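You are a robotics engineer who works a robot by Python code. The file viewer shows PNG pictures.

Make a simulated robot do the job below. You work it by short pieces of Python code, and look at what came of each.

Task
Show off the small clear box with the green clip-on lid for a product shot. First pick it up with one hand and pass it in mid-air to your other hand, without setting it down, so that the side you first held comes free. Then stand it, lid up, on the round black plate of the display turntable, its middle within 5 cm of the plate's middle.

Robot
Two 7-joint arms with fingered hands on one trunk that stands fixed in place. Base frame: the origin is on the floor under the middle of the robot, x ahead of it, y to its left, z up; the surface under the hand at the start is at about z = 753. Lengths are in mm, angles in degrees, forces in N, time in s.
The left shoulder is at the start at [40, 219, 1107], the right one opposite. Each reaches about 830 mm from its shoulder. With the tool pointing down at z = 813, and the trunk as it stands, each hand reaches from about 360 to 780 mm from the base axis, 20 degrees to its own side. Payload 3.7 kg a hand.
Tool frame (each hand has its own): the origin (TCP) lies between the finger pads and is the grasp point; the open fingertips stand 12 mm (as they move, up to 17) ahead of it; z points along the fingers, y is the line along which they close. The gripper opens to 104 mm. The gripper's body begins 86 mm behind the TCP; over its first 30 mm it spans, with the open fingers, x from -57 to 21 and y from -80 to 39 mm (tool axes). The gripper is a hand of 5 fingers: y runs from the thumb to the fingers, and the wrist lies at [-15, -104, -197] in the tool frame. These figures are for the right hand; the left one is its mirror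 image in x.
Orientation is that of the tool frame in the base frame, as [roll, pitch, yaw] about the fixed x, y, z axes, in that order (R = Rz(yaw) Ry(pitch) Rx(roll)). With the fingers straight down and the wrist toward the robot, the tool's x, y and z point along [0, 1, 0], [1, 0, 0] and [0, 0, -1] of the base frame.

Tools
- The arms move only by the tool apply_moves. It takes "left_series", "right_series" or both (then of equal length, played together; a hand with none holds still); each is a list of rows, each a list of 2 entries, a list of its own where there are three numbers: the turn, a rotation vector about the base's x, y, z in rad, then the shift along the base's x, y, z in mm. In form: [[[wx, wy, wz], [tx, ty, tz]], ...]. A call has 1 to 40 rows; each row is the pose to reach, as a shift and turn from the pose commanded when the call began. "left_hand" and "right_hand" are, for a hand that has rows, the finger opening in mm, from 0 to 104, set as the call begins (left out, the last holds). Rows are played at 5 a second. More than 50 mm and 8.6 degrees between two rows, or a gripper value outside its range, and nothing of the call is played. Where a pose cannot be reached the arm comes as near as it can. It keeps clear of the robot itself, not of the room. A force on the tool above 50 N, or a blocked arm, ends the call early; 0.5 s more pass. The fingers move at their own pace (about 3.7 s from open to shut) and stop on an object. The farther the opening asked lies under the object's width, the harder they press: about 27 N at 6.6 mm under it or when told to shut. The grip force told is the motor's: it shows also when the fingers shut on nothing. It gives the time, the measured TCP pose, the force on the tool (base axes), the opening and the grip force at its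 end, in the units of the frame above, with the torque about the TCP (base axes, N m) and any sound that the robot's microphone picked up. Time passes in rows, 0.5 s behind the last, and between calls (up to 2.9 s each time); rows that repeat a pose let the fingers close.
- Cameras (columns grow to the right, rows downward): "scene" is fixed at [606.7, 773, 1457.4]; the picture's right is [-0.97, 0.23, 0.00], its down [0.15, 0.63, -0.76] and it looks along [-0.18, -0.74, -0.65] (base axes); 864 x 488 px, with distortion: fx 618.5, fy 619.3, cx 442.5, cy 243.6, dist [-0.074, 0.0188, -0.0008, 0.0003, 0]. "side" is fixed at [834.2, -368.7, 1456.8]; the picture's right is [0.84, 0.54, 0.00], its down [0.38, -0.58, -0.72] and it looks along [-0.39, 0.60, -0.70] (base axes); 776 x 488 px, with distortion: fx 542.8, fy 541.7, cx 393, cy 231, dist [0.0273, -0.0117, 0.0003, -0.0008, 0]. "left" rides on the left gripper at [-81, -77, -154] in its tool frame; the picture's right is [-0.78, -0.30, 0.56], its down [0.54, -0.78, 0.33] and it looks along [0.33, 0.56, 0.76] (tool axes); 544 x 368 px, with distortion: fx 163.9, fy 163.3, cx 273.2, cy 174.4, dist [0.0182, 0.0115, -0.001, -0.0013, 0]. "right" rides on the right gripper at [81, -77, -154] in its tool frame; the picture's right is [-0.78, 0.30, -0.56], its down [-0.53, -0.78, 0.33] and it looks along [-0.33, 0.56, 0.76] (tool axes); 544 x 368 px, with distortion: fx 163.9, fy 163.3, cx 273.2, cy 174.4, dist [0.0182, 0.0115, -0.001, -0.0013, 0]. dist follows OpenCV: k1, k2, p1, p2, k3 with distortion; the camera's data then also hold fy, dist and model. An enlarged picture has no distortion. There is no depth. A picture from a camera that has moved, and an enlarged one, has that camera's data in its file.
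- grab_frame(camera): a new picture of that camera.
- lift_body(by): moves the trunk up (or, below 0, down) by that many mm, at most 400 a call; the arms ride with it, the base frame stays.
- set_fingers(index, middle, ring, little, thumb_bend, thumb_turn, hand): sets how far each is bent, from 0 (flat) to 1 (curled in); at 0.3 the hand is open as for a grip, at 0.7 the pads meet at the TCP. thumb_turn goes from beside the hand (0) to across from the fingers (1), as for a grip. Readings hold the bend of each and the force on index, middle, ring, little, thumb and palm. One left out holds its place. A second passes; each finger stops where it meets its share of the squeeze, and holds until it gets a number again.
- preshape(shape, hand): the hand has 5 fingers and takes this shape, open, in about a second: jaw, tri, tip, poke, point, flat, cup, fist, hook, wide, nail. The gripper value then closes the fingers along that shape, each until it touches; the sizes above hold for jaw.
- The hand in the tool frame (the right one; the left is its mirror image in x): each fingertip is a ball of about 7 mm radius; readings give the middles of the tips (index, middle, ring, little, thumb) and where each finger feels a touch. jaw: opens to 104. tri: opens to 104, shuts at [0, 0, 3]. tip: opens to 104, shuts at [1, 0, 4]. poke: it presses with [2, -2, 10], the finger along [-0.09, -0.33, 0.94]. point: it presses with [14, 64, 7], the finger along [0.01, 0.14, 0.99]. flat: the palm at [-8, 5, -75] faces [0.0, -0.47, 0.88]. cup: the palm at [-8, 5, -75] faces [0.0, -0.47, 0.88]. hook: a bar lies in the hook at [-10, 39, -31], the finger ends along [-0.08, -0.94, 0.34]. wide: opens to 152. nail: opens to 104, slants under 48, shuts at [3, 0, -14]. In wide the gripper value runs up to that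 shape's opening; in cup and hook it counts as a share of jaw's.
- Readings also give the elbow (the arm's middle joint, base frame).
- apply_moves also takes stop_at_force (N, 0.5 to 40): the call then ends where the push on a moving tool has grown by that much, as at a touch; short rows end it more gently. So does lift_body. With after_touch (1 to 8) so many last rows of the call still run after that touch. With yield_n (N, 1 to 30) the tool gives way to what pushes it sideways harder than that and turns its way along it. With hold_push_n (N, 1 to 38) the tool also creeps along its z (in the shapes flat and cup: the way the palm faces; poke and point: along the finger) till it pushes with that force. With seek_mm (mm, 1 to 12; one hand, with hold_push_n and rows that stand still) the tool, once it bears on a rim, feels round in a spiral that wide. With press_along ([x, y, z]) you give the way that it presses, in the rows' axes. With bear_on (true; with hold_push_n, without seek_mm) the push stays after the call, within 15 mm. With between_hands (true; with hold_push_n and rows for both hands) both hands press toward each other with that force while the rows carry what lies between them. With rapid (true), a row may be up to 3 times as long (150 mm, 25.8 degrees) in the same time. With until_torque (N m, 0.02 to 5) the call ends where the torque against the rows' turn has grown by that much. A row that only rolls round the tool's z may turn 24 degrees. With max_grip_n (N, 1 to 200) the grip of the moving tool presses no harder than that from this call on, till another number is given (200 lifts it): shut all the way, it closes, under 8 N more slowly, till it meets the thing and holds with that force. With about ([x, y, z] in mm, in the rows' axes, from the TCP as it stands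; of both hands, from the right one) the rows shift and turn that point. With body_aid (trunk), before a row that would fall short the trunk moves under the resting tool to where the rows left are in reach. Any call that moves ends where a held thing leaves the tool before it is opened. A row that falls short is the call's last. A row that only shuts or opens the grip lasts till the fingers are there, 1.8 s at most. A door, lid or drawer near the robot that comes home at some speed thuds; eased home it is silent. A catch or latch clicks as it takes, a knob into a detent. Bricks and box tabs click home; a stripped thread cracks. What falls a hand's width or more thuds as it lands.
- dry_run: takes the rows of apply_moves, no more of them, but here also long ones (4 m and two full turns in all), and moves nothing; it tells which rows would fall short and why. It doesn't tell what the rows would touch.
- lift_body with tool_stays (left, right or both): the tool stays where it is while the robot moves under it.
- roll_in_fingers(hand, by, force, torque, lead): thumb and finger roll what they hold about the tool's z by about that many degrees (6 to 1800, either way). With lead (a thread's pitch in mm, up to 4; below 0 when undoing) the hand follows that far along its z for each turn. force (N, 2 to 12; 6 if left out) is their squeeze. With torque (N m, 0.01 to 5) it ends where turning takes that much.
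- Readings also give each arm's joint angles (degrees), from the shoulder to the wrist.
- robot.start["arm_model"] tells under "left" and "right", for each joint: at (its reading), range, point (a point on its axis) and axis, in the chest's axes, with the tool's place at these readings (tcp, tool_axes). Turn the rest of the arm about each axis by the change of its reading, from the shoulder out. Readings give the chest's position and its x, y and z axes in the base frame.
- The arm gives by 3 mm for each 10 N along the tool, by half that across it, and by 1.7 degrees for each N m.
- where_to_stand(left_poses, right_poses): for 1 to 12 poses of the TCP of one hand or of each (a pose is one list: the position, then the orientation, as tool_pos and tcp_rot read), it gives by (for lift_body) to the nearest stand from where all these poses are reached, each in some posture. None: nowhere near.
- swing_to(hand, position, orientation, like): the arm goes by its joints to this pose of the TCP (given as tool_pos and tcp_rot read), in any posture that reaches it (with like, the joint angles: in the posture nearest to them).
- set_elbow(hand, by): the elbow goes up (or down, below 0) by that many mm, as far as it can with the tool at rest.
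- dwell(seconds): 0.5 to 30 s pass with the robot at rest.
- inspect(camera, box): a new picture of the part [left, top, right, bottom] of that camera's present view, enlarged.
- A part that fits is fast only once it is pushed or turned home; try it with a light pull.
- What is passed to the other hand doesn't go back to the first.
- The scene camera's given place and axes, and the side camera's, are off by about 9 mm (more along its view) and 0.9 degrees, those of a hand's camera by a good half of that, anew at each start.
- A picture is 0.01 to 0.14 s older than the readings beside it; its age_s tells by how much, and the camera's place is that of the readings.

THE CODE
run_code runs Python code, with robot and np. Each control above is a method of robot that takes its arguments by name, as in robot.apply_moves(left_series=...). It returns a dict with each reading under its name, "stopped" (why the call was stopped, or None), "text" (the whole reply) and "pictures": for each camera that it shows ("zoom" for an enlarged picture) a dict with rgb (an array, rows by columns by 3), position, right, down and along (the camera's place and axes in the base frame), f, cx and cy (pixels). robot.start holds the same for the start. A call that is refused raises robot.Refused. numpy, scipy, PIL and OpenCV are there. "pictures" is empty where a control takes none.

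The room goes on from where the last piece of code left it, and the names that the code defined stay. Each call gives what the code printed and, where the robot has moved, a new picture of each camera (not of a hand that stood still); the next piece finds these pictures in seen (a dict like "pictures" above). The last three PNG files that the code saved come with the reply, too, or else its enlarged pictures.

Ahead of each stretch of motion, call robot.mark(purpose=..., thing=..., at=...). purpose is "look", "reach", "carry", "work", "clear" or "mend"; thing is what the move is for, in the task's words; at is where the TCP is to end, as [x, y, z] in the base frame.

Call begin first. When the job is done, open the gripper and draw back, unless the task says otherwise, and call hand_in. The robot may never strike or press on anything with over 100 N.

Request:
begin()

```text
The code runs in /workdir/runs/start0.
time: 0.0
left_tool_pos: [406.5, 327.0, 1078.8]
left_tcp_rot: [-180.0, 0.1, 90.1]
left_ft_force: [-0.5, 0.7, -0.2]
left_wrist_torque: [0.0, 0.03, -0.03]
left_gripper_width: 103.6
left_grip_force: 0.1
left_shape: jaw
left_bend: [0.3, 0.3, 0.3, 0.3, 0.3, 0.97]
left_finger forces: [0.0, 0.0, 0.0, 0.2, 0.0, 0.1]
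left_fingertips: [[-5.1, 58.5, 3.3], [11.5, 59.7, 3.6], [28.3, 59.8, 0.3], [42.6, 57.3, -19.5], [-0.4, -59.3, 1.8]]
left_joint angles: [65.7, 65.0, -20.9, 121.6, 75.9, -109.6, 39.8]
left_elbow: [176.9, 503.7, 1064.8]
right_tool_pos: [513.8, -27.7, 1029.8]
right_tcp_rot: [-179.8, 0.0, 90.0]
right_ft_force: [-0.6, -0.6, 0.0]
right_wrist_torque: [0.03, -0.03, -0.02]
right_gripper_width: 103.9
right_grip_force: 0.0
right_shape: jaw
right_bend: [0.3, 0.3, 0.3, 0.3, 0.3, 0.97]
right_finger forces: [0.0, 0.1, 0.1, 0.0, 0.1, 0.0]
right_fingertips: [[6.3, 58.3, 3.0], [-10.9, 59.4, 3.6], [-28.5, 58.7, -0.3], [-43.7, 56.8, -19.2], [-0.2, -59.3, 1.6]]
right_joint angles: [92.4, 20.4, -70.2, 99.7, -121.2, 100.4, -109.3]
right_elbow: [344.0, -312.3, 1127.1]
trunk travel left (down, up): [-344.0, 127.0]
chest position: [1.9, 1.7, 1106.4]
chest axes: [[1.0, -0.0002, -0.0018], [0.0002, 1.0, -0.0014], [0.0018, 0.0014, 1.0]]
at 0 s; pictures: scene, right, left, side
```

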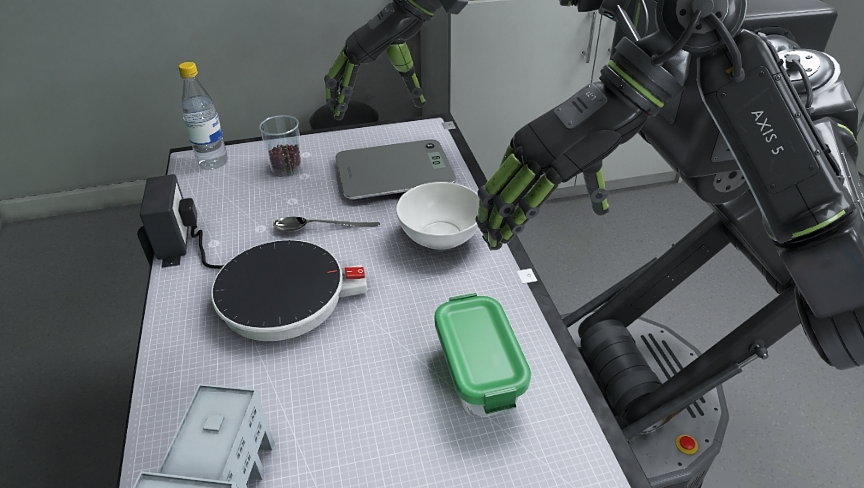

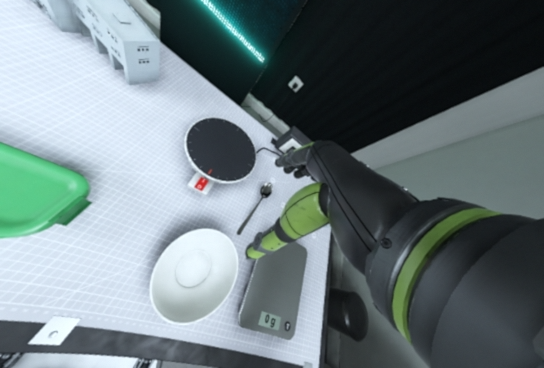

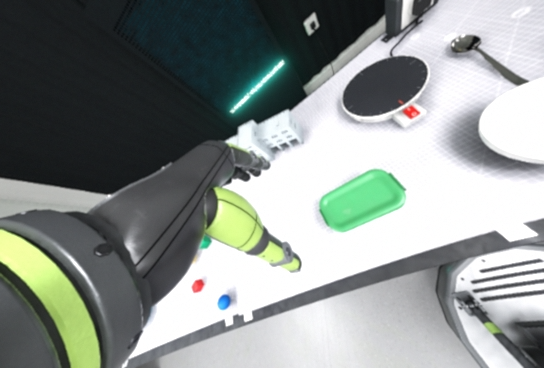

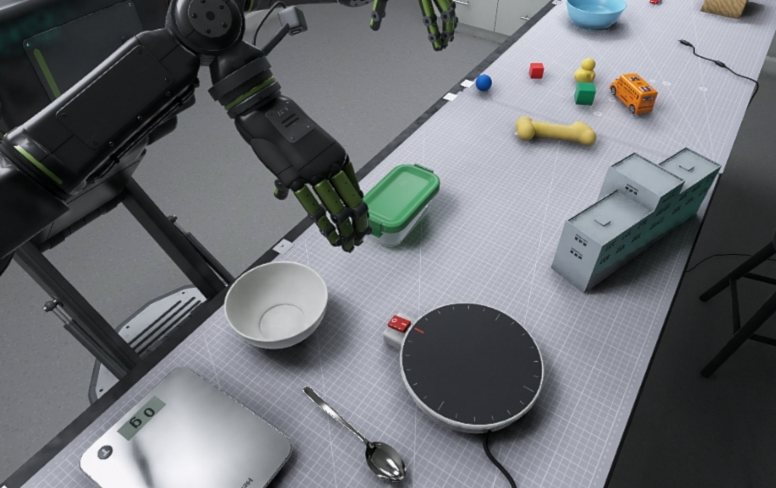

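```python
from PIL import Image
import cv2
print(robot.start.keys())
print(robot.start["arm_model"])
for k,v in robot.start["pictures"].items():
    print(k,{a:b for a,b in v.items() if a!='rgb'})
z1=robot.inspect(camera="scene",box=[410,275,570,435])
z2=robot.inspect(camera="side",box=[340,145,460,265])
z3=robot.inspect(camera="left",box=[305,150,425,250])
for i,z in enumerate([z1,z2,z3]):
    p=z['pictures']['zoom']
    print({a:b for a,b in p.items() if a!='rgb'},p['rgb'].shape)
    Image.fromarray(p['rgb']).save(f'z{i}.png')
```

```text
dict_keys(['stopped', 'text', 'time', 'left_tool_pos', 'left_tcp_rot', 'left_ft_force', 'left_wrist_torque', 'left_gripper_width', 'left_grip_force', 'left_shape', 'left_bend', 'left_finger forces', 'left_fingertips', 'left_joint angles', 'left_elbow', 'right_tool_pos', 'right_tcp_rot', 'right_ft_force', 'right_wrist_torque', 'right_gripper_width', 'right_grip_force', 'right_shape', 'right_bend', 'right_finger forces', 'right_fingertips', 'right_joint angles', 'right_elbow', 'trunk travel left (down, up)', 'chest position', 'chest axes', 'pictures', 'arm_model'])
{'left': {'at': [65.71, 65.01, -20.87, 121.63, 75.91, -109.58, 39.8], 'range': [[-66.0, 170.0], [-23.0, 147.0], [-147.0, 147.0], [2.0, 144.0], [-164.0, 164.0], [-115.0, 115.0], [-172.0, 172.0]], 'point': [[38.0, 149.0, 0.9], [38.0, 217.6, 1.0], [74.7, 303.8, -15.4], [173.8, 502.1, -39.1], [222.6, 459.3, 31.4], [297.2, 339.0, 171.4], [330.4, 339.1, 127.5]], 'axis': [[0.0, -1.0, -0.0014], [0.4097, -0.0013, 0.9122], [-0.3853, -0.9066, 0.1718], [0.6267, -0.3938, -0.6725], [-0.3747, 0.6044, -0.7031], [-0.5102, -0.7676, -0.388], [-0.6038, -0.0015, 0.7971]], 'slides': [False, False, False, False, False, False, False], 'tcp': [402.1, 324.4, -25.7], 'tool_axes': [[0.0, 1.0, 0.0019],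 [1.0, 0.0, 0.0025], [0.0025, 0.0019, -1.0]]}, 'right': {'at': [92.45, 20.4, -70.23, 99.72, -121.15, 100.39, -109.28], 'range': [[-66.0, 170.0], [-23.0, 147.0], [-147.0, 147.0], [2.0, 144.0], [-164.0, 164.0], [-115.0, 115.0], [-172.0, 172.0]], 'point': [[38.0, -152.2, 0.4], [38.0, -220.7, 0.3], [127.1, -253.9, 4.3], [341.3, -313.7, 20.5], [374.9, -230.6, 54.5], [404.7, -45.9, 122.6], [437.9, -45.8, 78.7]], 'axis': [[0.0, -1.0, -0.0014], [0.0445, 0.0014, -0.999], [0.9364, -0.3486, 0.0412], [-0.1596, -0.3184, 0.9344], [0.15, 0.9277, 0.3418], [-0.7524, 0.3314, -0.5693], [0.6038, 0.0016, -0.7971]], 'slides': [False, False, False, False, False, False, False], 'tcp': [509.7, -30.5, -74.4], 'tool_axes': [[0.0001, 1.0, 0.0021], [1.0, -0.0001, 0.0025], [0.0025, 0.0021, -1.0]]}}
scene {'position': array([ 606.7,  773. , 1457.4]), 'right': array([-0.9729,  0.2313,  0.    ]), 'down': array([ 0.1501,  0.6313, -0.7609]), 'along': array([-0.176 , -0.7403, -0.6489]), 'f': 618.5, 'cx': 442.5, 'cy': 243.6, 'fy': 619.3, 'dist': array([-0.074 ,  0.0188, -0.0008,  0.0003,  0.    ]), 'model': 'radial', 'age_s': 0.054}
right {'position': array([ 437.3,   53.5, 1182.9]), 'right': array([ 0.2969, -0.7751,  0.5578]), 'down': array([-0.778 , -0.5351, -0.3293]), 'along': array([ 0.5537, -0.3361, -0.7619]), 'f': 163.9, 'cx': 273.2, 'cy': 174.4, 'fy': 163.3, 'dist': array([ 0.0182,  0.0115, -0.001 , -0.0013,  0.    ]), 'model': 'radial', 'age_s': 0.024}
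left {'position': array([ 327.8,  246.6, 1231.1]), 'right': array([-0.2952, -0.7777, -0.555 ]), 'down': array([-0.778 ,  0.5329, -0.3329]), 'along': array([ 0.5547,  0.3335, -0.7623]), 'f': 163.9, 'cx': 273.2, 'cy': 174.4, 'fy': 163.3, 'dist': array([ 0.0182,  0.0115, -0.001 , -0.0013,  0.    ]), 'model': 'radial', 'age_s': 0.032}
side {'position': array([ 834.2, -368.7, 1456.8]), 'right': array([0.8389, 0.5443, 0.    ]), 'down': array([ 0.3783, -0.5831, -0.7189]), 'along': array([-0.3913,  0.6031, -0.6951]), 'f': 542.8, 'cx': 393.0, 'cy': 231.0, 'fy': 541.7, 'dist': array([ 0.0273, -0.0117,  0.0003, -0.0008,  0.    ]), 'model': 'radial', 'age_s': 0.083}
{'position': array([ 606.7,  773. , 1457.4]), 'right': array([-0.9729,  0.2313,  0.    ]), 'down': array([ 0.1501,  0.6313, -0.7609]), 'along': array([-0.176 , -0.7403, -0.6489]), 'f': 1857.9, 'cx': 287.7, 'cy': -94.3, 'age_s': 0.054} (486, 864, 3)
{'position': array([ 834.2, -368.7, 1456.8]), 'right': array([0.8389, 0.5443, 0.    ]), 'down': array([ 0.3783, -0.5831, -0.7189]), 'along': array([-0.3913,  0.6031, -0.6951]), 'f': 2200.1, 'cx': 359.5, 'cy': 349.1, 'age_s': 0.083} (487, 776, 3)
{'position': array([ 327.8,  246.6, 1231.1]), 'right': array([-0.2952, -0.7777, -0.555 ]), 'down': array([-0.778 ,  0.5329, -0.3329]), 'along': array([ 0.5547,  0.3335, -0.7623]), 'f': 608.2, 'cx': -63.1, 'cy': 90.6, 'age_s': 0.032} (371, 544, 3)
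at 0 s; pictures: z0.png, z1.png, z2.png
```

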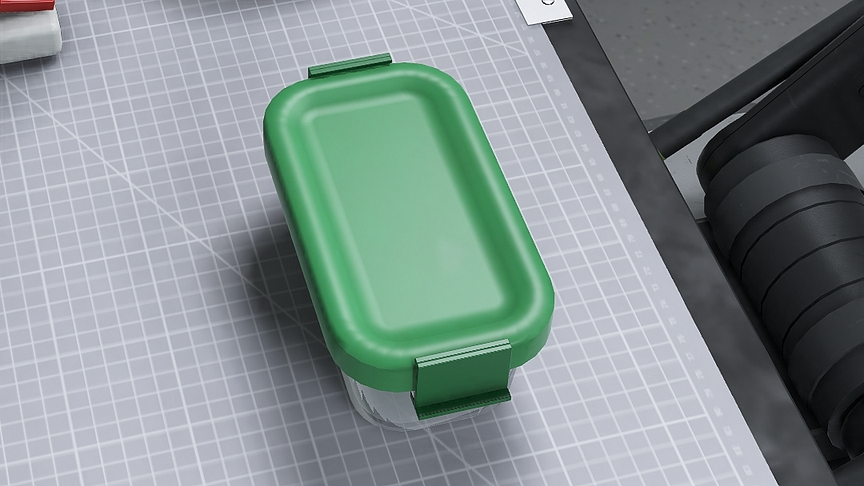

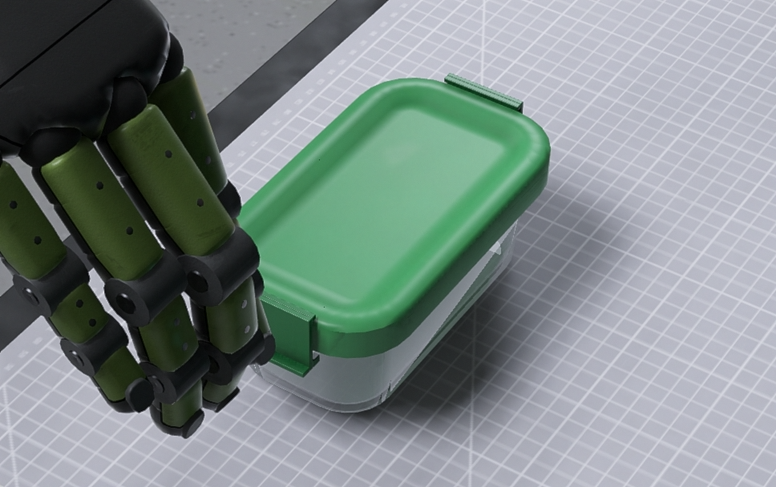

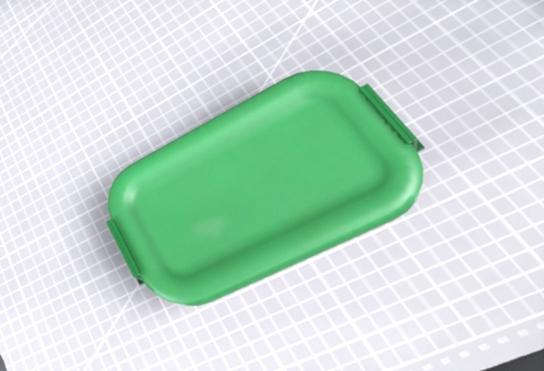

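```python
from scipy.spatial.transform import Rotation as Rot
from scipy.optimize import least_squares
np.set_printoptions(precision=1,suppress=True,linewidth=160)
def ray(c,u,v):
    fy=c.get('fy',c['f'])
    if 'dist' in c:
        K=np.array([[c['f'],0,c['cx']],[0,fy,c['cy']],[0,0,1.]])
        x,y=cv2.undistortPoints(np.array([[[u,v]]],float),K,np.array(c['dist'],float))[0,0]
    else:
        x,y=(u-c['cx'])/c['f'],(v-c['cy'])/fy
    d=np.array(c['right'])*x+np.array(c['down'])*y+np.array(c['along'])
    return np.array(c['position'],float),d/np.linalg.norm(d)
def onz(c,u,v,z):
    o,d=ray(c,u,v); return o+d*(z-o[2])/d[2]
def tri(*obs):
    A=np.zeros((3,3));b=np.zeros(3);rs=[]
    for c,u,v in obs:
        o,d=ray(c,u,v);M=np.eye(3)-np.outer(d,d);A+=M;b+=M@o;rs.append((o,M))
    p=np.linalg.solve(A,b)
    return p,[round(float(np.linalg.norm(M@(p-o))),1) for o,M in rs]
def proj(c,P):
    P=np.atleast_2d(P).astype(float)-np.array(c['position'])
    X=np.stack([P@np.array(c['right']),P@np.array(c['down']),P@np.array(c['along'])],1)
    fy=c.get('fy',c['f'])
    K=np.array([[c['f'],0,c['cx']],[0,fy,c['cy']],[0,0,1.]])
    return cv2.projectPoints(X,np.zeros(3),np.zeros(3),K,np.array(c.get('dist',np.zeros(5)),float))[0][:,0]
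Z1,Z2,Z3=[z['pictures']['zoom'] for z in (z1,z2,z3)]
# clip top corners
print('+y clip,+x end',tri((Z1,415,361),(Z2,522,102),(Z3,108,222)))
print('+y clip,-x end',tri((Z1,508,341),(Z2,447,74),(Z3,137,280)))
print('-y clip,+x end',tri((Z1,308,68),(Z2,314,318),(Z3,366,85)))
print('-y clip,-x end',tri((Z1,390,54),(Z3,416,141)))
t1=robot.inspect(camera="scene",box=[200,225,380,350])['pictures']['zoom']
t2=robot.inspect(camera="side",box=[375,290,555,440])['pictures']['zoom']
t3=robot.inspect(camera="right",box=[0,125,130,250])['pictures']['zoom']
for i,p in enumerate([t1,t2,t3]):
    Image.fromarray(p['rgb']).save(f'z{i}.png')
```

```text
+y clip,+x end (array([453.6, 345. , 831.9]), [1.6, 6.3, 6.4])
+y clip,-x end (array([413.4, 344.8, 832. ]), [1.1, 6.1, 6.3])
-y clip,+x end (array([454.2, 174.4, 831.8]), [1.3, 4.7, 5.5])
-y clip,-x end (array([412.9, 169. , 824.6]), [0.3, 0.3])
at 0 s; pictures: z0.png, z1.png, z2.png
```

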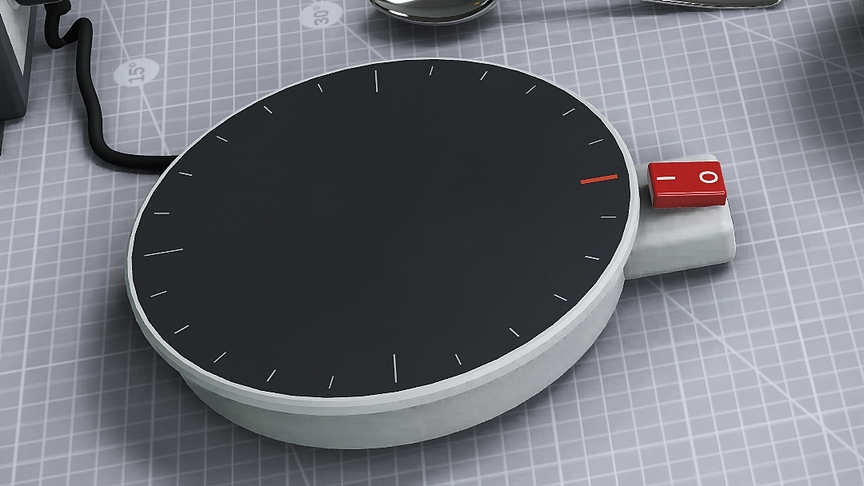

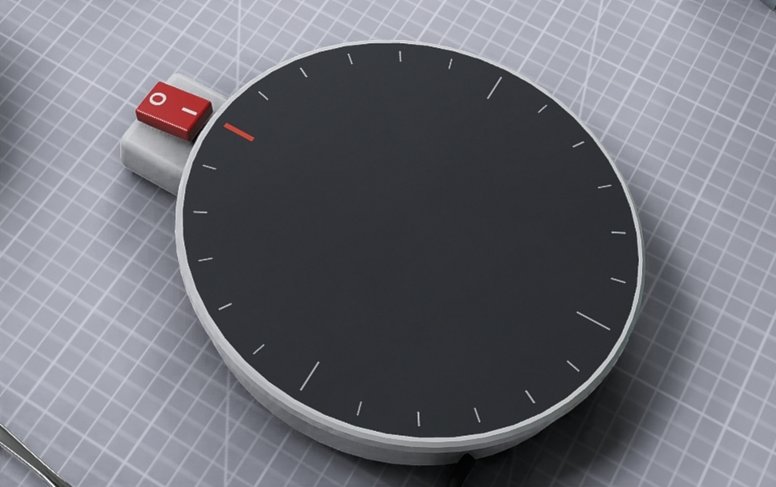

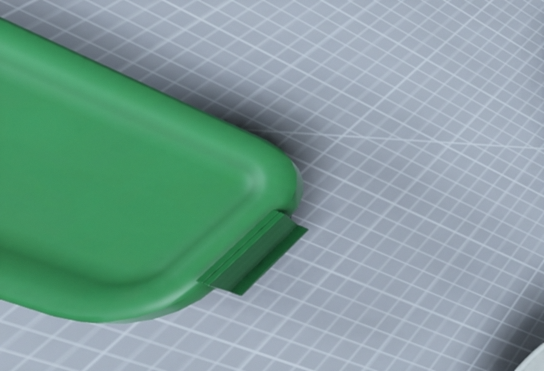

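```python
T1,T2,Z4=t1,t2,t3
print('red out',tri((T1,617,177),(T2,225,125)))
print('+y out',tri((T1,396,382),(T2,501,77)))
print('+x out',tri((T1,145,255),(T2,610,329)))
print('-y out',tri((T1,376,70),(T2,301,390)))
print('-y clip +x', tri((Z3,366,85),(Z4,281,211)), tri((Z3,366,85),(Z4,281,211),(Z1,308,68)))
print('-y clip -x', tri((Z3,416,141),(Z4,203,283)), tri((Z3,416,141),(Z4,203,283),(Z1,390,54)))
T3=robot.inspect(camera="right",box=[165,105,285,205])['pictures']['zoom']
T4=robot.inspect(camera="left",box=[330,45,450,135])['pictures']['zoom']
Z5=robot.inspect(camera="scene",box=[440,360,540,430])['pictures']['zoom']
for i,p in enumerate([T3,T4,Z5]):
    im=Image.fromarray(p['rgb'])
    if i<2: im=im.resize((im.width*2,im.height*2),Image.LANCZOS)
    im.save(f'z{i}.png')
```

```text
red out (array([603.6,  47. , 798.8]), [0.7, 0.7])
+y out (array([695.7, 139.6, 798.4]), [0.2, 0.2])
+x out (array([788.6,  47.4, 797. ]), [0.6, 0.6])
-y out (array([696.3, -45.6, 797.7]), [1.4, 1.4])
-y clip +x (array([462.7, 169.1, 813.4]), [6.8, 6.8]) (array([458.2, 168.8, 824.1]), [5.1, 9.8, 5.0])
-y clip -x (array([422.1, 169.3, 813.1]), [7.1, 7.1]) (array([418.4, 169. , 823.9]), [5.0, 10.4, 5.7])
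at 0 s; pictures: z0.png, z1.png, z2.png
```

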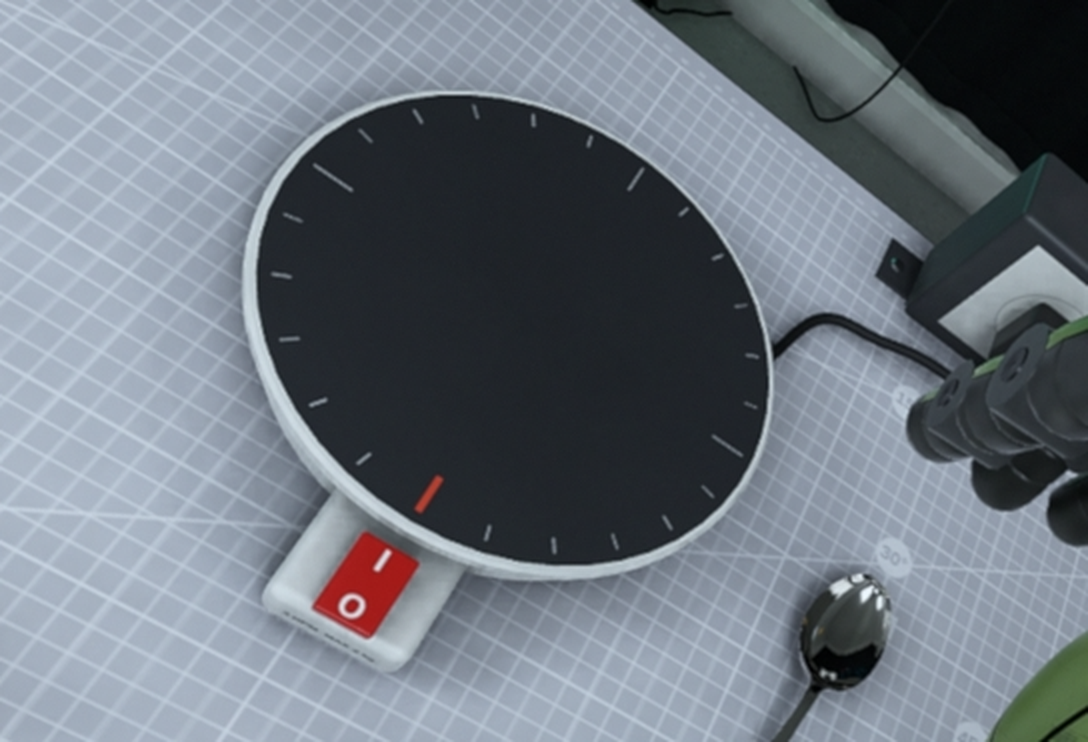

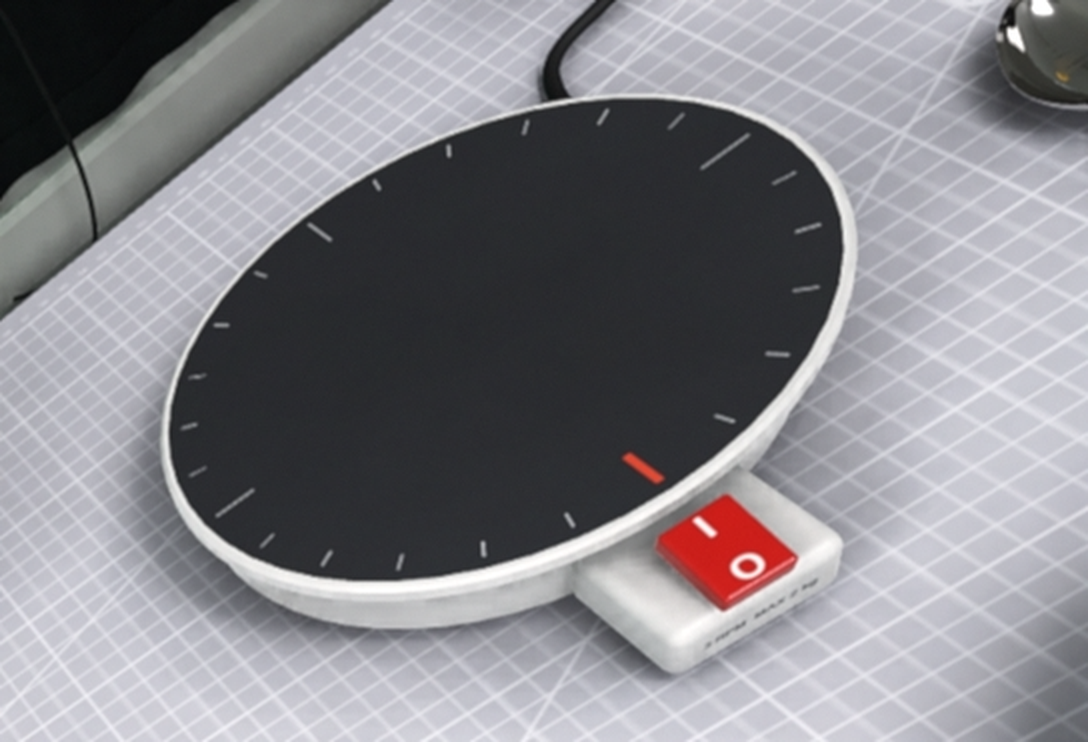

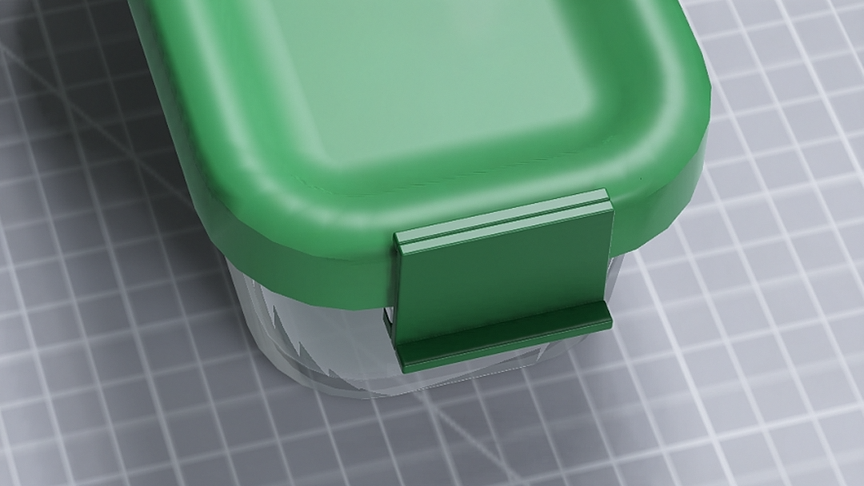

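```python
S0=robot.start['pictures']
obs={
'red':[('scene',T1,617,177),('side',T2,225,125),('right',T3,419/2-.25,511/2-.25),('left',T4,661/2-.25,481/2-.25)],
'py':[('scene',T1,396,382),('side',T2,501,77),('right',T3,314/2-.25,164/2-.25),('left',T4,216/2-.25,517/2-.25)],
'px':[('scene',T1,145,255),('side',T2,610,329),('right',T3,643/2-.25,169/2-.25),('left',T4,308/2-.25,224/2-.25)],
'my':[('scene',T1,376,70),('side',T2,301,390),('right',T3,742/2-.25,456/2-.25),('left',T4,749/2-.25,134/2-.25)],
'c1':[('scene',Z5,396,236),('side',Z2,521,104),('left',Z3,111,220)],
'c2':[('scene',Z5,606,190),('side',Z2,446,76),('left',Z3,140,278)],
'c3':[('scene',Z1,308,69),('side',Z2,315,317),('left',Z3,364,86),('right',Z4,279,210)],
'c4':[('scene',Z1,390,55),('left',Z3,414,142),('right',Z4,201,282)],
}
names=['scene','side','left','right']
def adj(c,d):
    c=dict(c);R=Rot.from_rotvec(d[3:]).as_matrix()
    c['position']=np.array(c['position'])+d[:3]
    for k in('right','down','along'):c[k]=R@np.array(c[k])
    return c
keys=list(obs)
def res(x):
    D=dict(zip(names,x[:24].reshape(4,6)));P=dict(zip(keys,x[24:].reshape(-1,3)));r=[]
    for k in keys:
        for n,c,u,v in obs[k]:
            r+=list((proj(adj(c,D[n]),P[k])[0]-[u,v])/1.5)
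    for n in names:
        s=1 if n in('scene','side') else .55
        r+=list(D[n][:3]/(5.5*s))+list(D[n][3:]/np.radians(.52*s))
    zs=[P[k][2] for k in('red','py','px','my')];r+=list((np.array(zs)-np.mean(zs))/.3)
    zs=[P[k][2] for k in('c1','c2','c3','c4')];r+=list((np.array(zs)-np.mean(zs))/.5)
    return np.array(r)
x0=np.r_[np.zeros(24),np.concatenate([tri(*[o[1:] for o in obs[k]])[0] for k in keys])]
sol=least_squares(res,x0,x_scale=np.r_[np.tile([1,1,1,.002,.002,.002],4),np.ones(3*len(keys))])
D=dict(zip(names,sol.x[:24].reshape(4,6)));P=dict(zip(keys,sol.x[24:].reshape(-1,3)))
print(sol.cost)
for n in names:print(n,D[n][:3],np.degrees(D[n][3:])*10)
for k in keys:print(k,P[k])
zt=P['c1'][2]
a1,a2,a3,a5=adj(Z1,D['scene']),adj(Z2,D['side']),adj(Z3,D['left']),adj(Z5,D['scene'])
print('left cam edges',onz(a3,200,118,zt),onz(a3,300,263,zt-15))
print('scene edges',onz(a1,510,192,zt),onz(a1,295,248,zt-15))
print('side edges',onz(a2,300,151,zt),onz(a2,470,267,zt-15))
print('bottom',onz(a5,480,378,753),onz(a5,262,345,753),onz(a2,440,339,753),onz(a2,300,398,753))
```

```text
15.937492747531415
scene [ 8.5 -1.6 -9.3] [-0.7 -1.  -4.3]
side [ 5.9 -2.4 -4.5] [-3.  -3.9  6. ]
left [ 3.5  1.7 -1.6] [ 1.2 -2.2  1.3]
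right [-7.8 -0.4  5.8] [-1.   1.3  1.8]
red [608.3  40.8 787.2]
py [700.7 134.2 787.3]
px [793.8  42.2 787.2]
my [701.3 -51.3 787.2]
c1 [457.8 342.5 819.5]
c2 [417.9 341.8 819.3]
c3 [459.5 172.  819.3]
c4 [419.3 172.  819.3]
left cam edges [491.  258.  819.5] [389.4 256.5 804.5]
scene edges [391.5 267.3 819.5] [488.4 263.  804.5]
side edges [392.7 257.7 819.5] [489.  248.4 804.5]
bottom [434.8 332.1 753. ] [473.4 315.  753. ] [475.2 248.6 753. ] [443.5 182.3 753. ]
at 0 s; pictures: none, as the robot has not moved
```

```python
H1=robot.inspect(camera="scene",box=[310,0,480,130])['pictures']['zoom']
H2=robot.inspect(camera="scene",box=[460,0,760,260])['pictures']['zoom']
H3=robot.inspect(camera="side",box=[150,0,400,260])['pictures']['zoom']
for i,p in enumerate([H1,H2,H3]):
    im=Image.fromarray(np.clip(255*(p['rgb']/255.)**.65,0,255).astype(np.uint8))
    im.save(f'z{i}.png')
```

```text
at 0 s; pictures: z0.png, z1.png, z2.png
```

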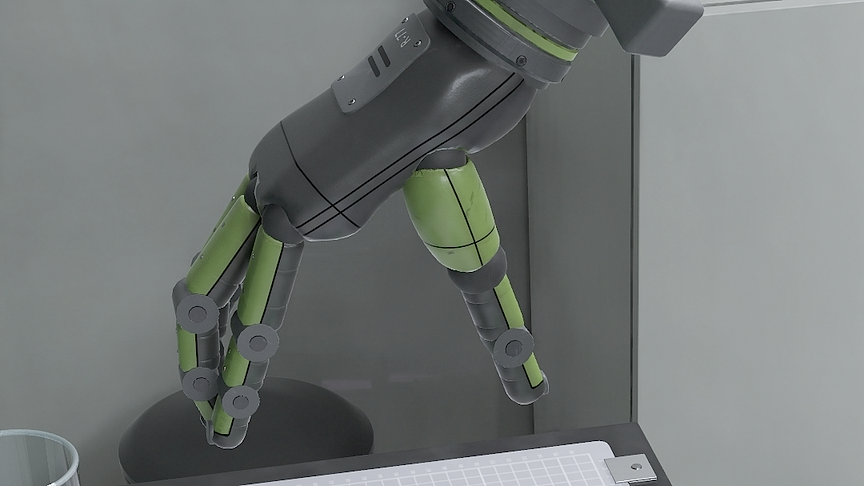

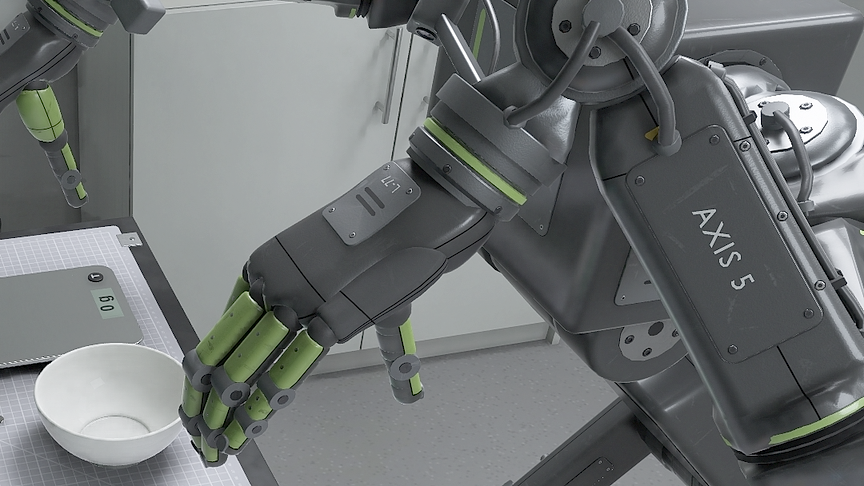

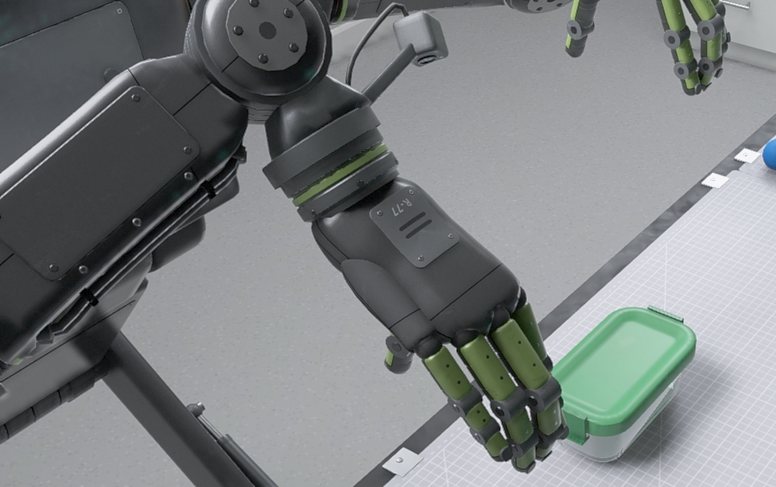

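```python
def onplane(c,u,v,p0,n):
    o,d=ray(c,u,v);n=np.array(n,float);return o+d*((np.array(p0)-o)@n)/(d@n)
def RT(r,h):
    return Rot.from_euler('xyz',r[h+'_tcp_rot'],degrees=True).as_matrix(),np.array(r[h+'_tool_pos'],float)
Rr,pr=RT(robot.start,'right');Rl,pl=RT(robot.start,'left')
for nm,c in(('adj',adj(H1,D['scene'])),('raw',H1)):
    print(nm,'tips proj',proj(c,np.array(robot.start['right_fingertips'])@Rr.T+pr).tolist())
c=adj(H1,D['scene'])
for nm,u,v,x in[('thumb tip',524,388,0),('IP',513,348,8),('MCP',478,270,0),('CMC',440,168,0),('idx tip',228,436,6),('DIP',240,402,15),('PIP',257,343,18),('MCP',280,228,12)]:
    print(nm,(onplane(c,u,v,pr+Rr[:,0]*x,Rr[:,0])-pr)@Rr)
for nm,c in(('adj',adj(Z2,D['side'])),('raw',Z2)):
    print(nm,'tips proj side',proj(c,np.array(robot.start['right_fingertips'])@Rr.T+pr))
# lid fit
def gmask(p):
    a=p['rgb'].astype(int);return ((a[...,1]-a[...,0]>18)&(a[...,1]-a[...,2]>6)).astype(np.uint8)
def rr(a,b,r,n=10):
    pts=[]
    for k,(sx,sy) in enumerate([(1,1),(-1,1),(-1,-1),(1,-1)]):
        for t in np.linspace(0,np.pi/2,n)+k*np.pi/2:
            pts.append([sx*(a-r)+r*np.cos(t),sy*(b-r)+r*np.sin(t)])
    return np.array(pts)
def draw(c,cx,cy,zt,a,b,fn):
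    im=c['rgb'].copy()
    for z,sh,col in[(zt,6,(255,0,0)),(zt-6,0,(255,255,0)),(zt-19,0,(0,0,255)),(753,12,(255,0,255))]:
        q=rr(a-sh,b-sh,27-sh)
        uv=proj(c,np.c_[q[:,0]+cx,q[:,1]+cy,np.full(len(q),z)])
        cv2.polylines(im,[uv.round().astype(np.int32)],True,col,1)
    Image.fromarray(im).save(fn)
for i,c in enumerate([a1,a2,a3]):draw(c,438.8,257,822,49,82,f'z{i}.png')
```

```text
adj tips proj [[226.48473920187774, 420.80484337249175], [218.80125976267476, 401.66728770003084], [214.44916677935208, 371.675620666894], [209.35608498460897, 309.62114939122944], [522.8924357534144, 373.74347384175815]]
raw tips proj [[219.77163268270124, 439.07567156323347], [212.55804218662058, 419.7067253601285], [208.65867438641027, 389.63731741033894], [203.97778110799737, 327.99429421751347], [514.909697932533, 393.3253684749271]]
thumb tip [ -0.  -59.5   7.7]
IP [  8.  -54.1 -14.1]
MCP [ -0.  -43.2 -43.8]
CMC [ -0.  -30.8 -84.9]
idx tip [ 6.  58.4  9.6]
DIP [15.  52.8 -8.7]
PIP [ 18.   44.2 -33.3]
MCP [ 12.   30.8 -73.8]
adj tips proj side [[247.6 332.5]
 [214.3 372. ]
 [172.6 399.5]
 [127.1 380.7]
 [-87.6 187.7]]
raw tips proj side [[248.4 376.5]
 [215.6 416.8]
 [174.4 445.3]
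 [129.2 427.8]
 [-89.5 233. ]]
at 0 s; pictures: z0.png, z1.png, z2.png
```

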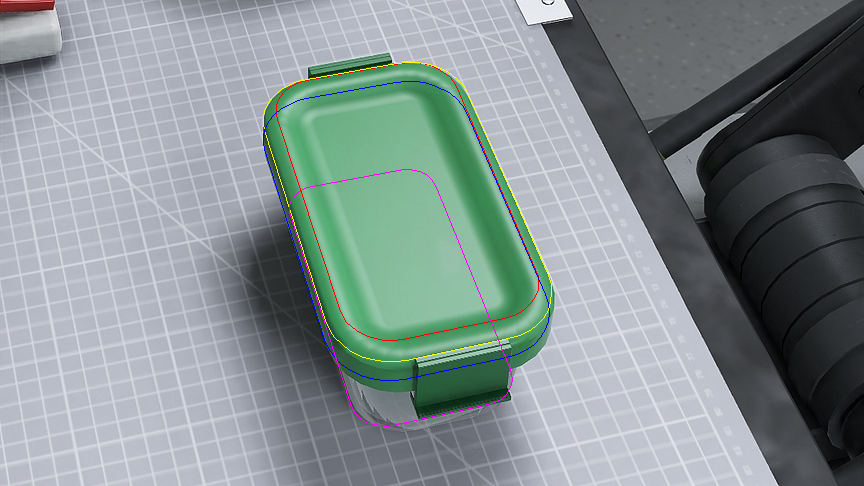

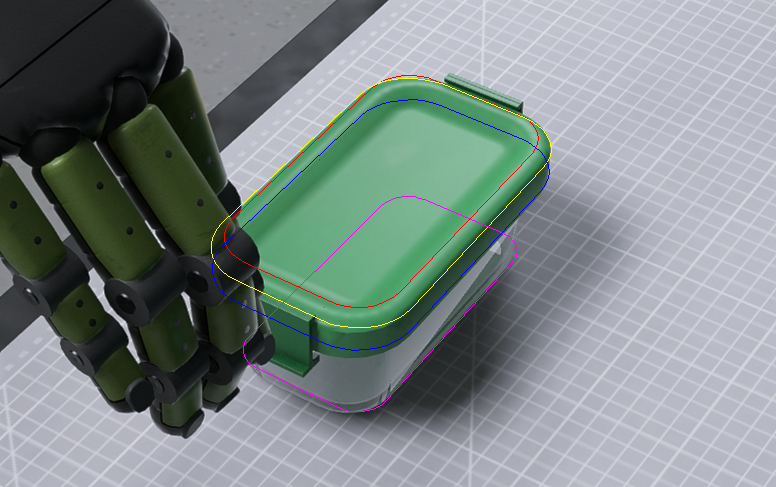

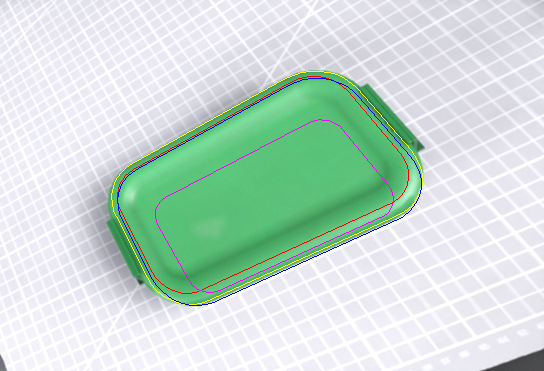

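```python
FR=np.array(robot.start['right_fingertips'])@Rr.T+pr
FL=np.array(robot.start['left_fingertips'])@Rl.T+pl
known=[('scene',H1,524,387,FR[4]),('scene',H1,227,433,FR[0]),('side',Z2,215,394,FR[1]),('side',Z2,177,419,FR[2]),('side',Z2,130,396,FR[3]),
('scene',H2,408,389,FL[4]),('side',H3,575,47,FL[4]),('side',H3,691,87,FL[0]),('side',H3,397,362,FR[4])]
for n,c,u,v,p in known: print(n,(u,v),proj(c,p)[0],proj(adj(c,D[n]),p)[0])
def res2(x):
    D=dict(zip(names,x[:24].reshape(4,6)));r=list(res(x))
    for n,c,u,v,p in known:
        s=c['f']/np.linalg.norm(p-c['position'])*1.5
        r+=list((proj(adj(c,D[n]),p)[0]-[u,v])/s)
    return np.array(r)
sol=least_squares(res2,sol.x,x_scale=np.r_[np.tile([1,1,1,.002,.002,.002],4),np.ones(3*len(keys))])
D=dict(zip(names,sol.x[:24].reshape(4,6)));P=dict(zip(keys,sol.x[24:].reshape(-1,3)))
print(sol.cost)
for n in names:print(n,D[n][:3],np.degrees(D[n][3:])*10)
for k in keys:print(k,P[k])
for n,c,u,v,p in known: print(n,(u,v),proj(adj(c,D[n]),p)[0])
a1,a2,a3,a5=adj(Z1,D['scene']),adj(Z2,D['side']),adj(Z3,D['left']),adj(Z5,D['scene'])
bc=np.mean([P[k] for k in('c1','c2','c3','c4')],0);print(bc)
print('skirt bottom',onplane(a5,380,308,[0,bc[1]+82,0],[0,1,0]),onplane(a2,470,267,[bc[0]+49,0,0],[1,0,0]))
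print('skirt top',onplane(a5,380,257,[0,bc[1]+82,0],[0,1,0]),onplane(a2,470,241,[bc[0]+49,0,0],[1,0,0]))
print('clip bottom',onplane(a5,400,345,[0,bc[1]+87,0],[0,1,0]))
print('bottom',onz(a5,480,378,753),onz(a5,262,345,753),onz(a2,440,339,753),onz(a2,300,398,753))
```

```text
scene (524, 387) [514.9 393.3] [522.9 373.7]
scene (227, 433) [219.8 439.1] [226.5 420.8]
side (215, 394) [215.6 416.8] [214.3 372. ]
side (177, 419) [174.4 445.3] [172.6 399.5]
side (130, 396) [129.2 427.8] [127.1 380.7]
scene (408, 389) [388.2 398.8] [400.7 384.1]
side (575, 47) [572.8  63.6] [577.7  46. ]
side (691, 87) [689.7 101.8] [694.2  84.8]
side (397, 362) [400. 379.] [400.9 358. ]
23.748207759901167
scene [ 11.7  -6.7 -10.2] [-2.3 -0.7 -6.8]
side [ 1.2  1.9 -3. ] [-4.4 -4.4  3.6]
left [5.6 0.6 0.1] [ 0.7 -3.5 -0.5]
right [-7.  -0.5  8.1] [-0.9  0.2  0.3]
red [608.1  40.4 794.1]
py [700.  132.7 794.2]
px [791.9  41.2 794.2]
my [699.9 -51.1 794.2]
c1 [460.2 340.  825.2]
c2 [420.6 339.5 824.9]
c3 [461.2 170.9 825.2]
c4 [421.3 170.9 825.1]
scene (524, 387) [524.9 383.5]
scene (227, 433) [227.6 431.4]
side (215, 394) [213.6 387.1]
side (177, 419) [171.9 415.3]
side (130, 396) [126.3 397.3]
scene (408, 389) [406.4 389.7]
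side (575, 47) [575.4  48.1]
side (691, 87) [692.8  87.1]
side (397, 362) [399.3 364.3]
[440.8 255.3 825.1]
skirt bottom [461.2 337.3 800.6] [489.8 248.4 808.6]
skirt top [461.8 337.3 816.1] [489.8 247.3 824.6]
clip bottom [458.7 342.3 795.3]
bottom [435.7 325.6 753. ] [474.2 308.3 753. ] [473.8 252.5 753. ] [441.8 186.5 753. ]
at 0 s; pictures: none, as the robot has not moved
```

```python
R0=np.array([[0,1,0],[1,0,0],[0,0,-1.]]).T
def Rx(a):return Rot.from_euler('x',a,degrees=True).as_matrix()
def Ry(a):return Rot.from_euler('y',a,degrees=True).as_matrix()
def Rz(a):return Rot.from_euler('z',a,degrees=True).as_matrix()
cmd={'left':(Rl.copy(),pl.copy()),'right':(Rr.copy(),pr.copy())}
def row(h,R,p):
    Rc,pc=cmd[h]
    return [Rot.from_matrix(R@Rc.T).as_rotvec().tolist(),(np.array(p,float)-pc).tolist()]
RL=Rx(-30)@R0;RRt=Rx(30)@R0
L=[(RL,[438,295,875]),(RL,[440,282,810]),(RL,[440,282,880]),(RL,[500,126,960]),(RL,[500,126,960]),(RL,[500,126,960]),(RL,[470,260,1040]),(RL,[470,260,1040]),(RL,[470,260,1040])]
Rs=[(Rr,pr),(Rr,pr),(Rr,pr),(RRt,[500,10,1030]),(RRt,[500,50,1000]),(RRt,[500,74,960]),(RRt,[500,74,960]),(RRt,[699,16,900]),(RRt,[699,16,850])]
d=robot.dry_run(left_series=[row('left',*a) for a in L],right_series=[row('right',*a) for a in Rs])
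print(d['text'])
```

```text
every row is in reach
left fingertips at the last pose, as now bent (base frame): [[526.0, 253.0, 1041.0], [527.0, 267.0, 1031.0], [528.0, 284.0, 1026.0], [525.0, 306.0, 1035.0], [409.0, 258.0, 1039.0]]
right fingertips at the last pose, as now bent (base frame): [[755.0, 22.0, 852.0], [756.0, 7.0, 842.0], [756.0, -9.0, 837.0], [754.0, -32.0, 846.0], [638.0, 16.0, 849.0]]
at 0 s; pictures: scene, side
```

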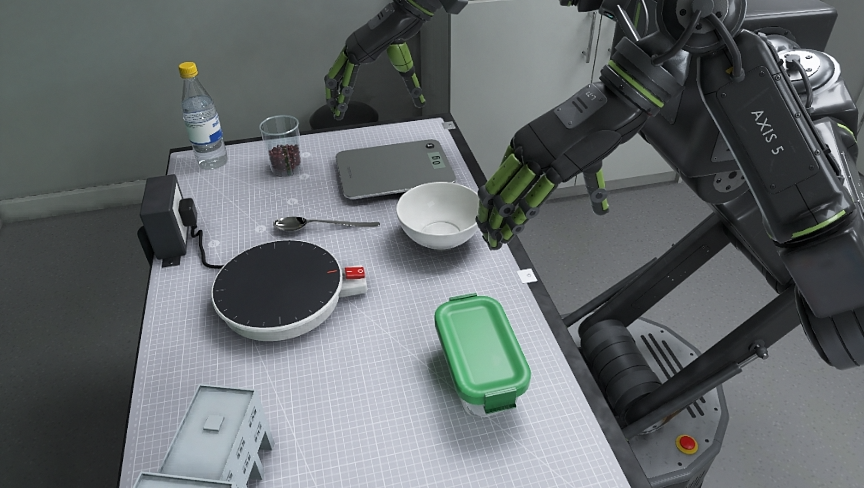

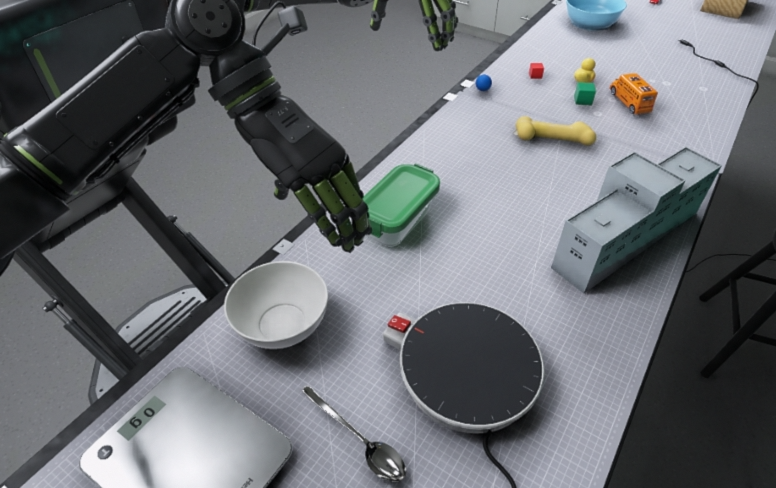

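```python
for tl in (20,25,30):
    for sep in (52,40,28):
        A=Rx(-tl)@R0;B=Rx(tl)@R0
        L=[(A,[440,282,810]),(A,[500,126,960]),(A,[500,126,960])]
        Rs=[(Rr,pr),(B,[500,10,1030]),(B,[500,126-sep,960])]
        d=robot.dry_run(left_series=[row('left',*a) for a in L],right_series=[row('right',*a) for a in Rs])
        print(tl,sep,d['text'].split('left fingertips')[0].strip())
```

```text
20 52 every row is in reach
20 40 every row is in reach
20 28 every row is in reach
25 52 every row is in reach
25 40 every row is in reach
25 28 every row is in reach
30 52 every row is in reach
30 40 every row is in reach
30 28 every row is in reach
at 0 s; pictures: scene, side
```

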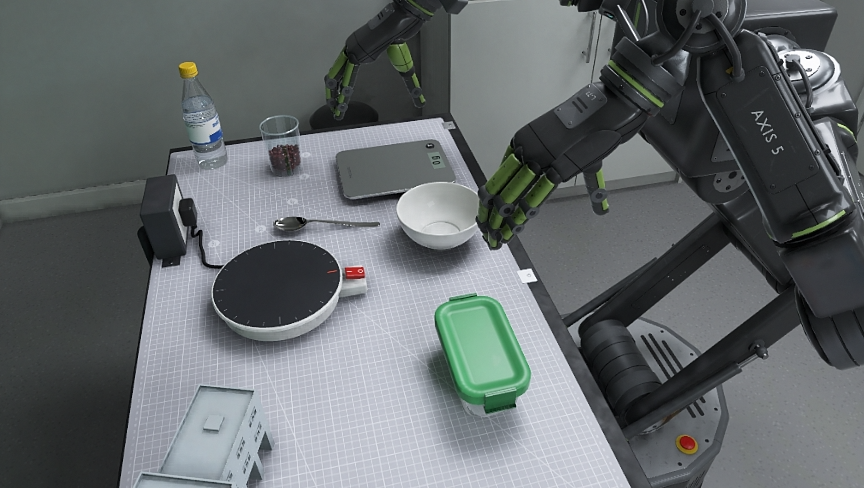

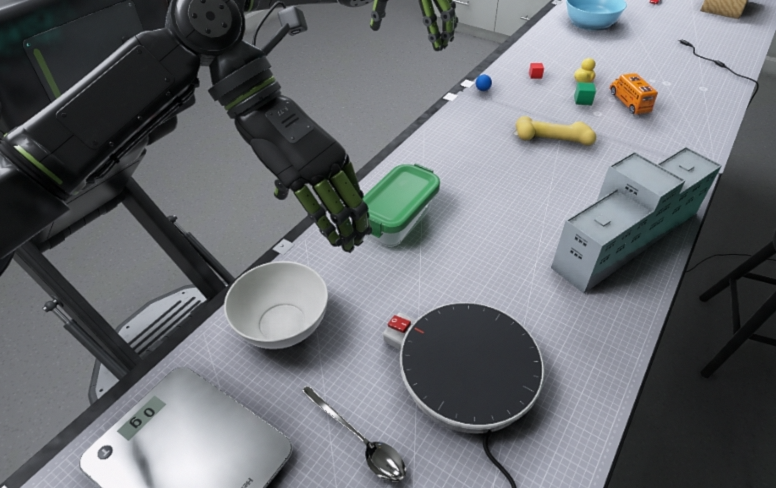

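```python
from scipy.spatial.transform import Slerp
from math import comb
def ease(t):return t*t*(3-2*t)
def path(h,R,p,n,via=(),rot_span=(0,1),span=(0,1)):
    Rc,pc=cmd[h];C=[pc]+[np.array(v,float) for v in via]+[np.array(p,float)];m=len(C)-1
    sl=Slerp([0,1],Rot.from_matrix([Rc,R]));out=[]
    for i in range(1,n+1):
        t=i/n;s=ease(np.clip((t-span[0])/(span[1]-span[0]),0,1))
        q=sum(comb(m,k)*s**k*(1-s)**(m-k)*C[k] for k in range(m+1))
        sr=ease(np.clip((t-rot_span[0])/(rot_span[1]-rot_span[0]),0,1))
        out.append((sl(sr).as_matrix(),q))
    return out
def go(left=None,right=None,**kw):
    a={}
    if left:a['left_series']=[row('left',*x) for x in left]
    if right:a['right_series']=[row('right',*x) for x in right]
    r=robot.apply_moves(**a,**kw)
    for h,s in(('left',left),('right',right)):
        if s: cmd[h]=(s[-1][0].copy(),np.array(s[-1][1],float)) if not r['stopped'] else RT(r,h)
    print(r['text']);return r
robot.mark(purpose="reach",thing="small clear box with the green clip-on lid",at=[440,282,810])
r=robot.preshape(shape="wide",hand="left")
print(r['left_gripper_width'],r['left_fingertips'],r['left_tool_pos'])
r=go(left=path('left',RL,[439,293,868],9,via=[[432,308,950]]),left_hand=128)
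```

```text
150.4 [[-6.3, 82.6, -12.8], [11.0, 82.1, -11.4], [28.0, 79.5, -13.0], [44.2, 74.7, -34.7], [0.2, -83.7, -15.7]] [406.4, 327.5, 1078.5]
time: 3.8
left_tool_pos: [436.8, 292.8, 868.2]
left_tcp_rot: [-179.9, 30.0, 90.1]
left_ft_force: [0.0, -1.1, -0.5]
left_wrist_torque: [-0.02, 0.02, 0.02]
left_gripper_width: 127.9
left_grip_force: 0.1
left_shape: wide
left_bend: [0.24, 0.24, 0.22, 0.16, 0.0, 1.0]
left_finger forces: [0.1, 0.0, 0.0, 0.0, 0.0, 0.1]
left_fingertips: [[-5.8, 69.8, -5.0], [11.2, 70.9, -2.9], [27.9, 72.4, -7.4], [43.7, 68.0, -26.8], [0.0, -70.6, -4.9]]
left_joint angles: [10.7, 81.3, -19.6, 117.3, 82.4, -40.2, 38.3]
left_elbow: [69.1, 533.4, 1055.5]
right_tool_pos: [513.6, -27.4, 1029.8]
right_tcp_rot: [-179.8, 0.1, 90.0]
right_ft_force: [-0.9, -0.2, -0.1]
right_wrist_torque: [-0.03, 0.0, -0.02]
right_gripper_width: 103.9
right_grip_force: 0.0
right_shape: jaw
right_bend: [0.3, 0.3, 0.3, 0.3, 0.3, 0.97]
right_finger forces: [0.1, 0.0, 0.0, 0.0, 0.0, 0.0]
right_fingertips: [[6.3, 58.3, 3.0], [-10.9, 59.4, 3.6], [-28.5, 58.7, -0.3], [-43.7, 56.8, -19.2], [-0.2, -59.3, 1.6]]
right_joint angles: [92.5, 20.4, -70.2, 99.6, -121.1, 100.4, -109.3]
right_elbow: [344.0, -312.3, 1127.1]
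left joints allow a turn about the tool's z of: [190.0, -150.0]
trunk travel left (down, up): [-344.0, 127.0]
chest position: [1.6, 1.9, 1106.1]
chest axes: [[1.0, 0.0, -0.0015], [0.0, 1.0, -0.0016], [0.0015, 0.0016, 1.0]]
at 4 s; pictures: scene, left, side
```

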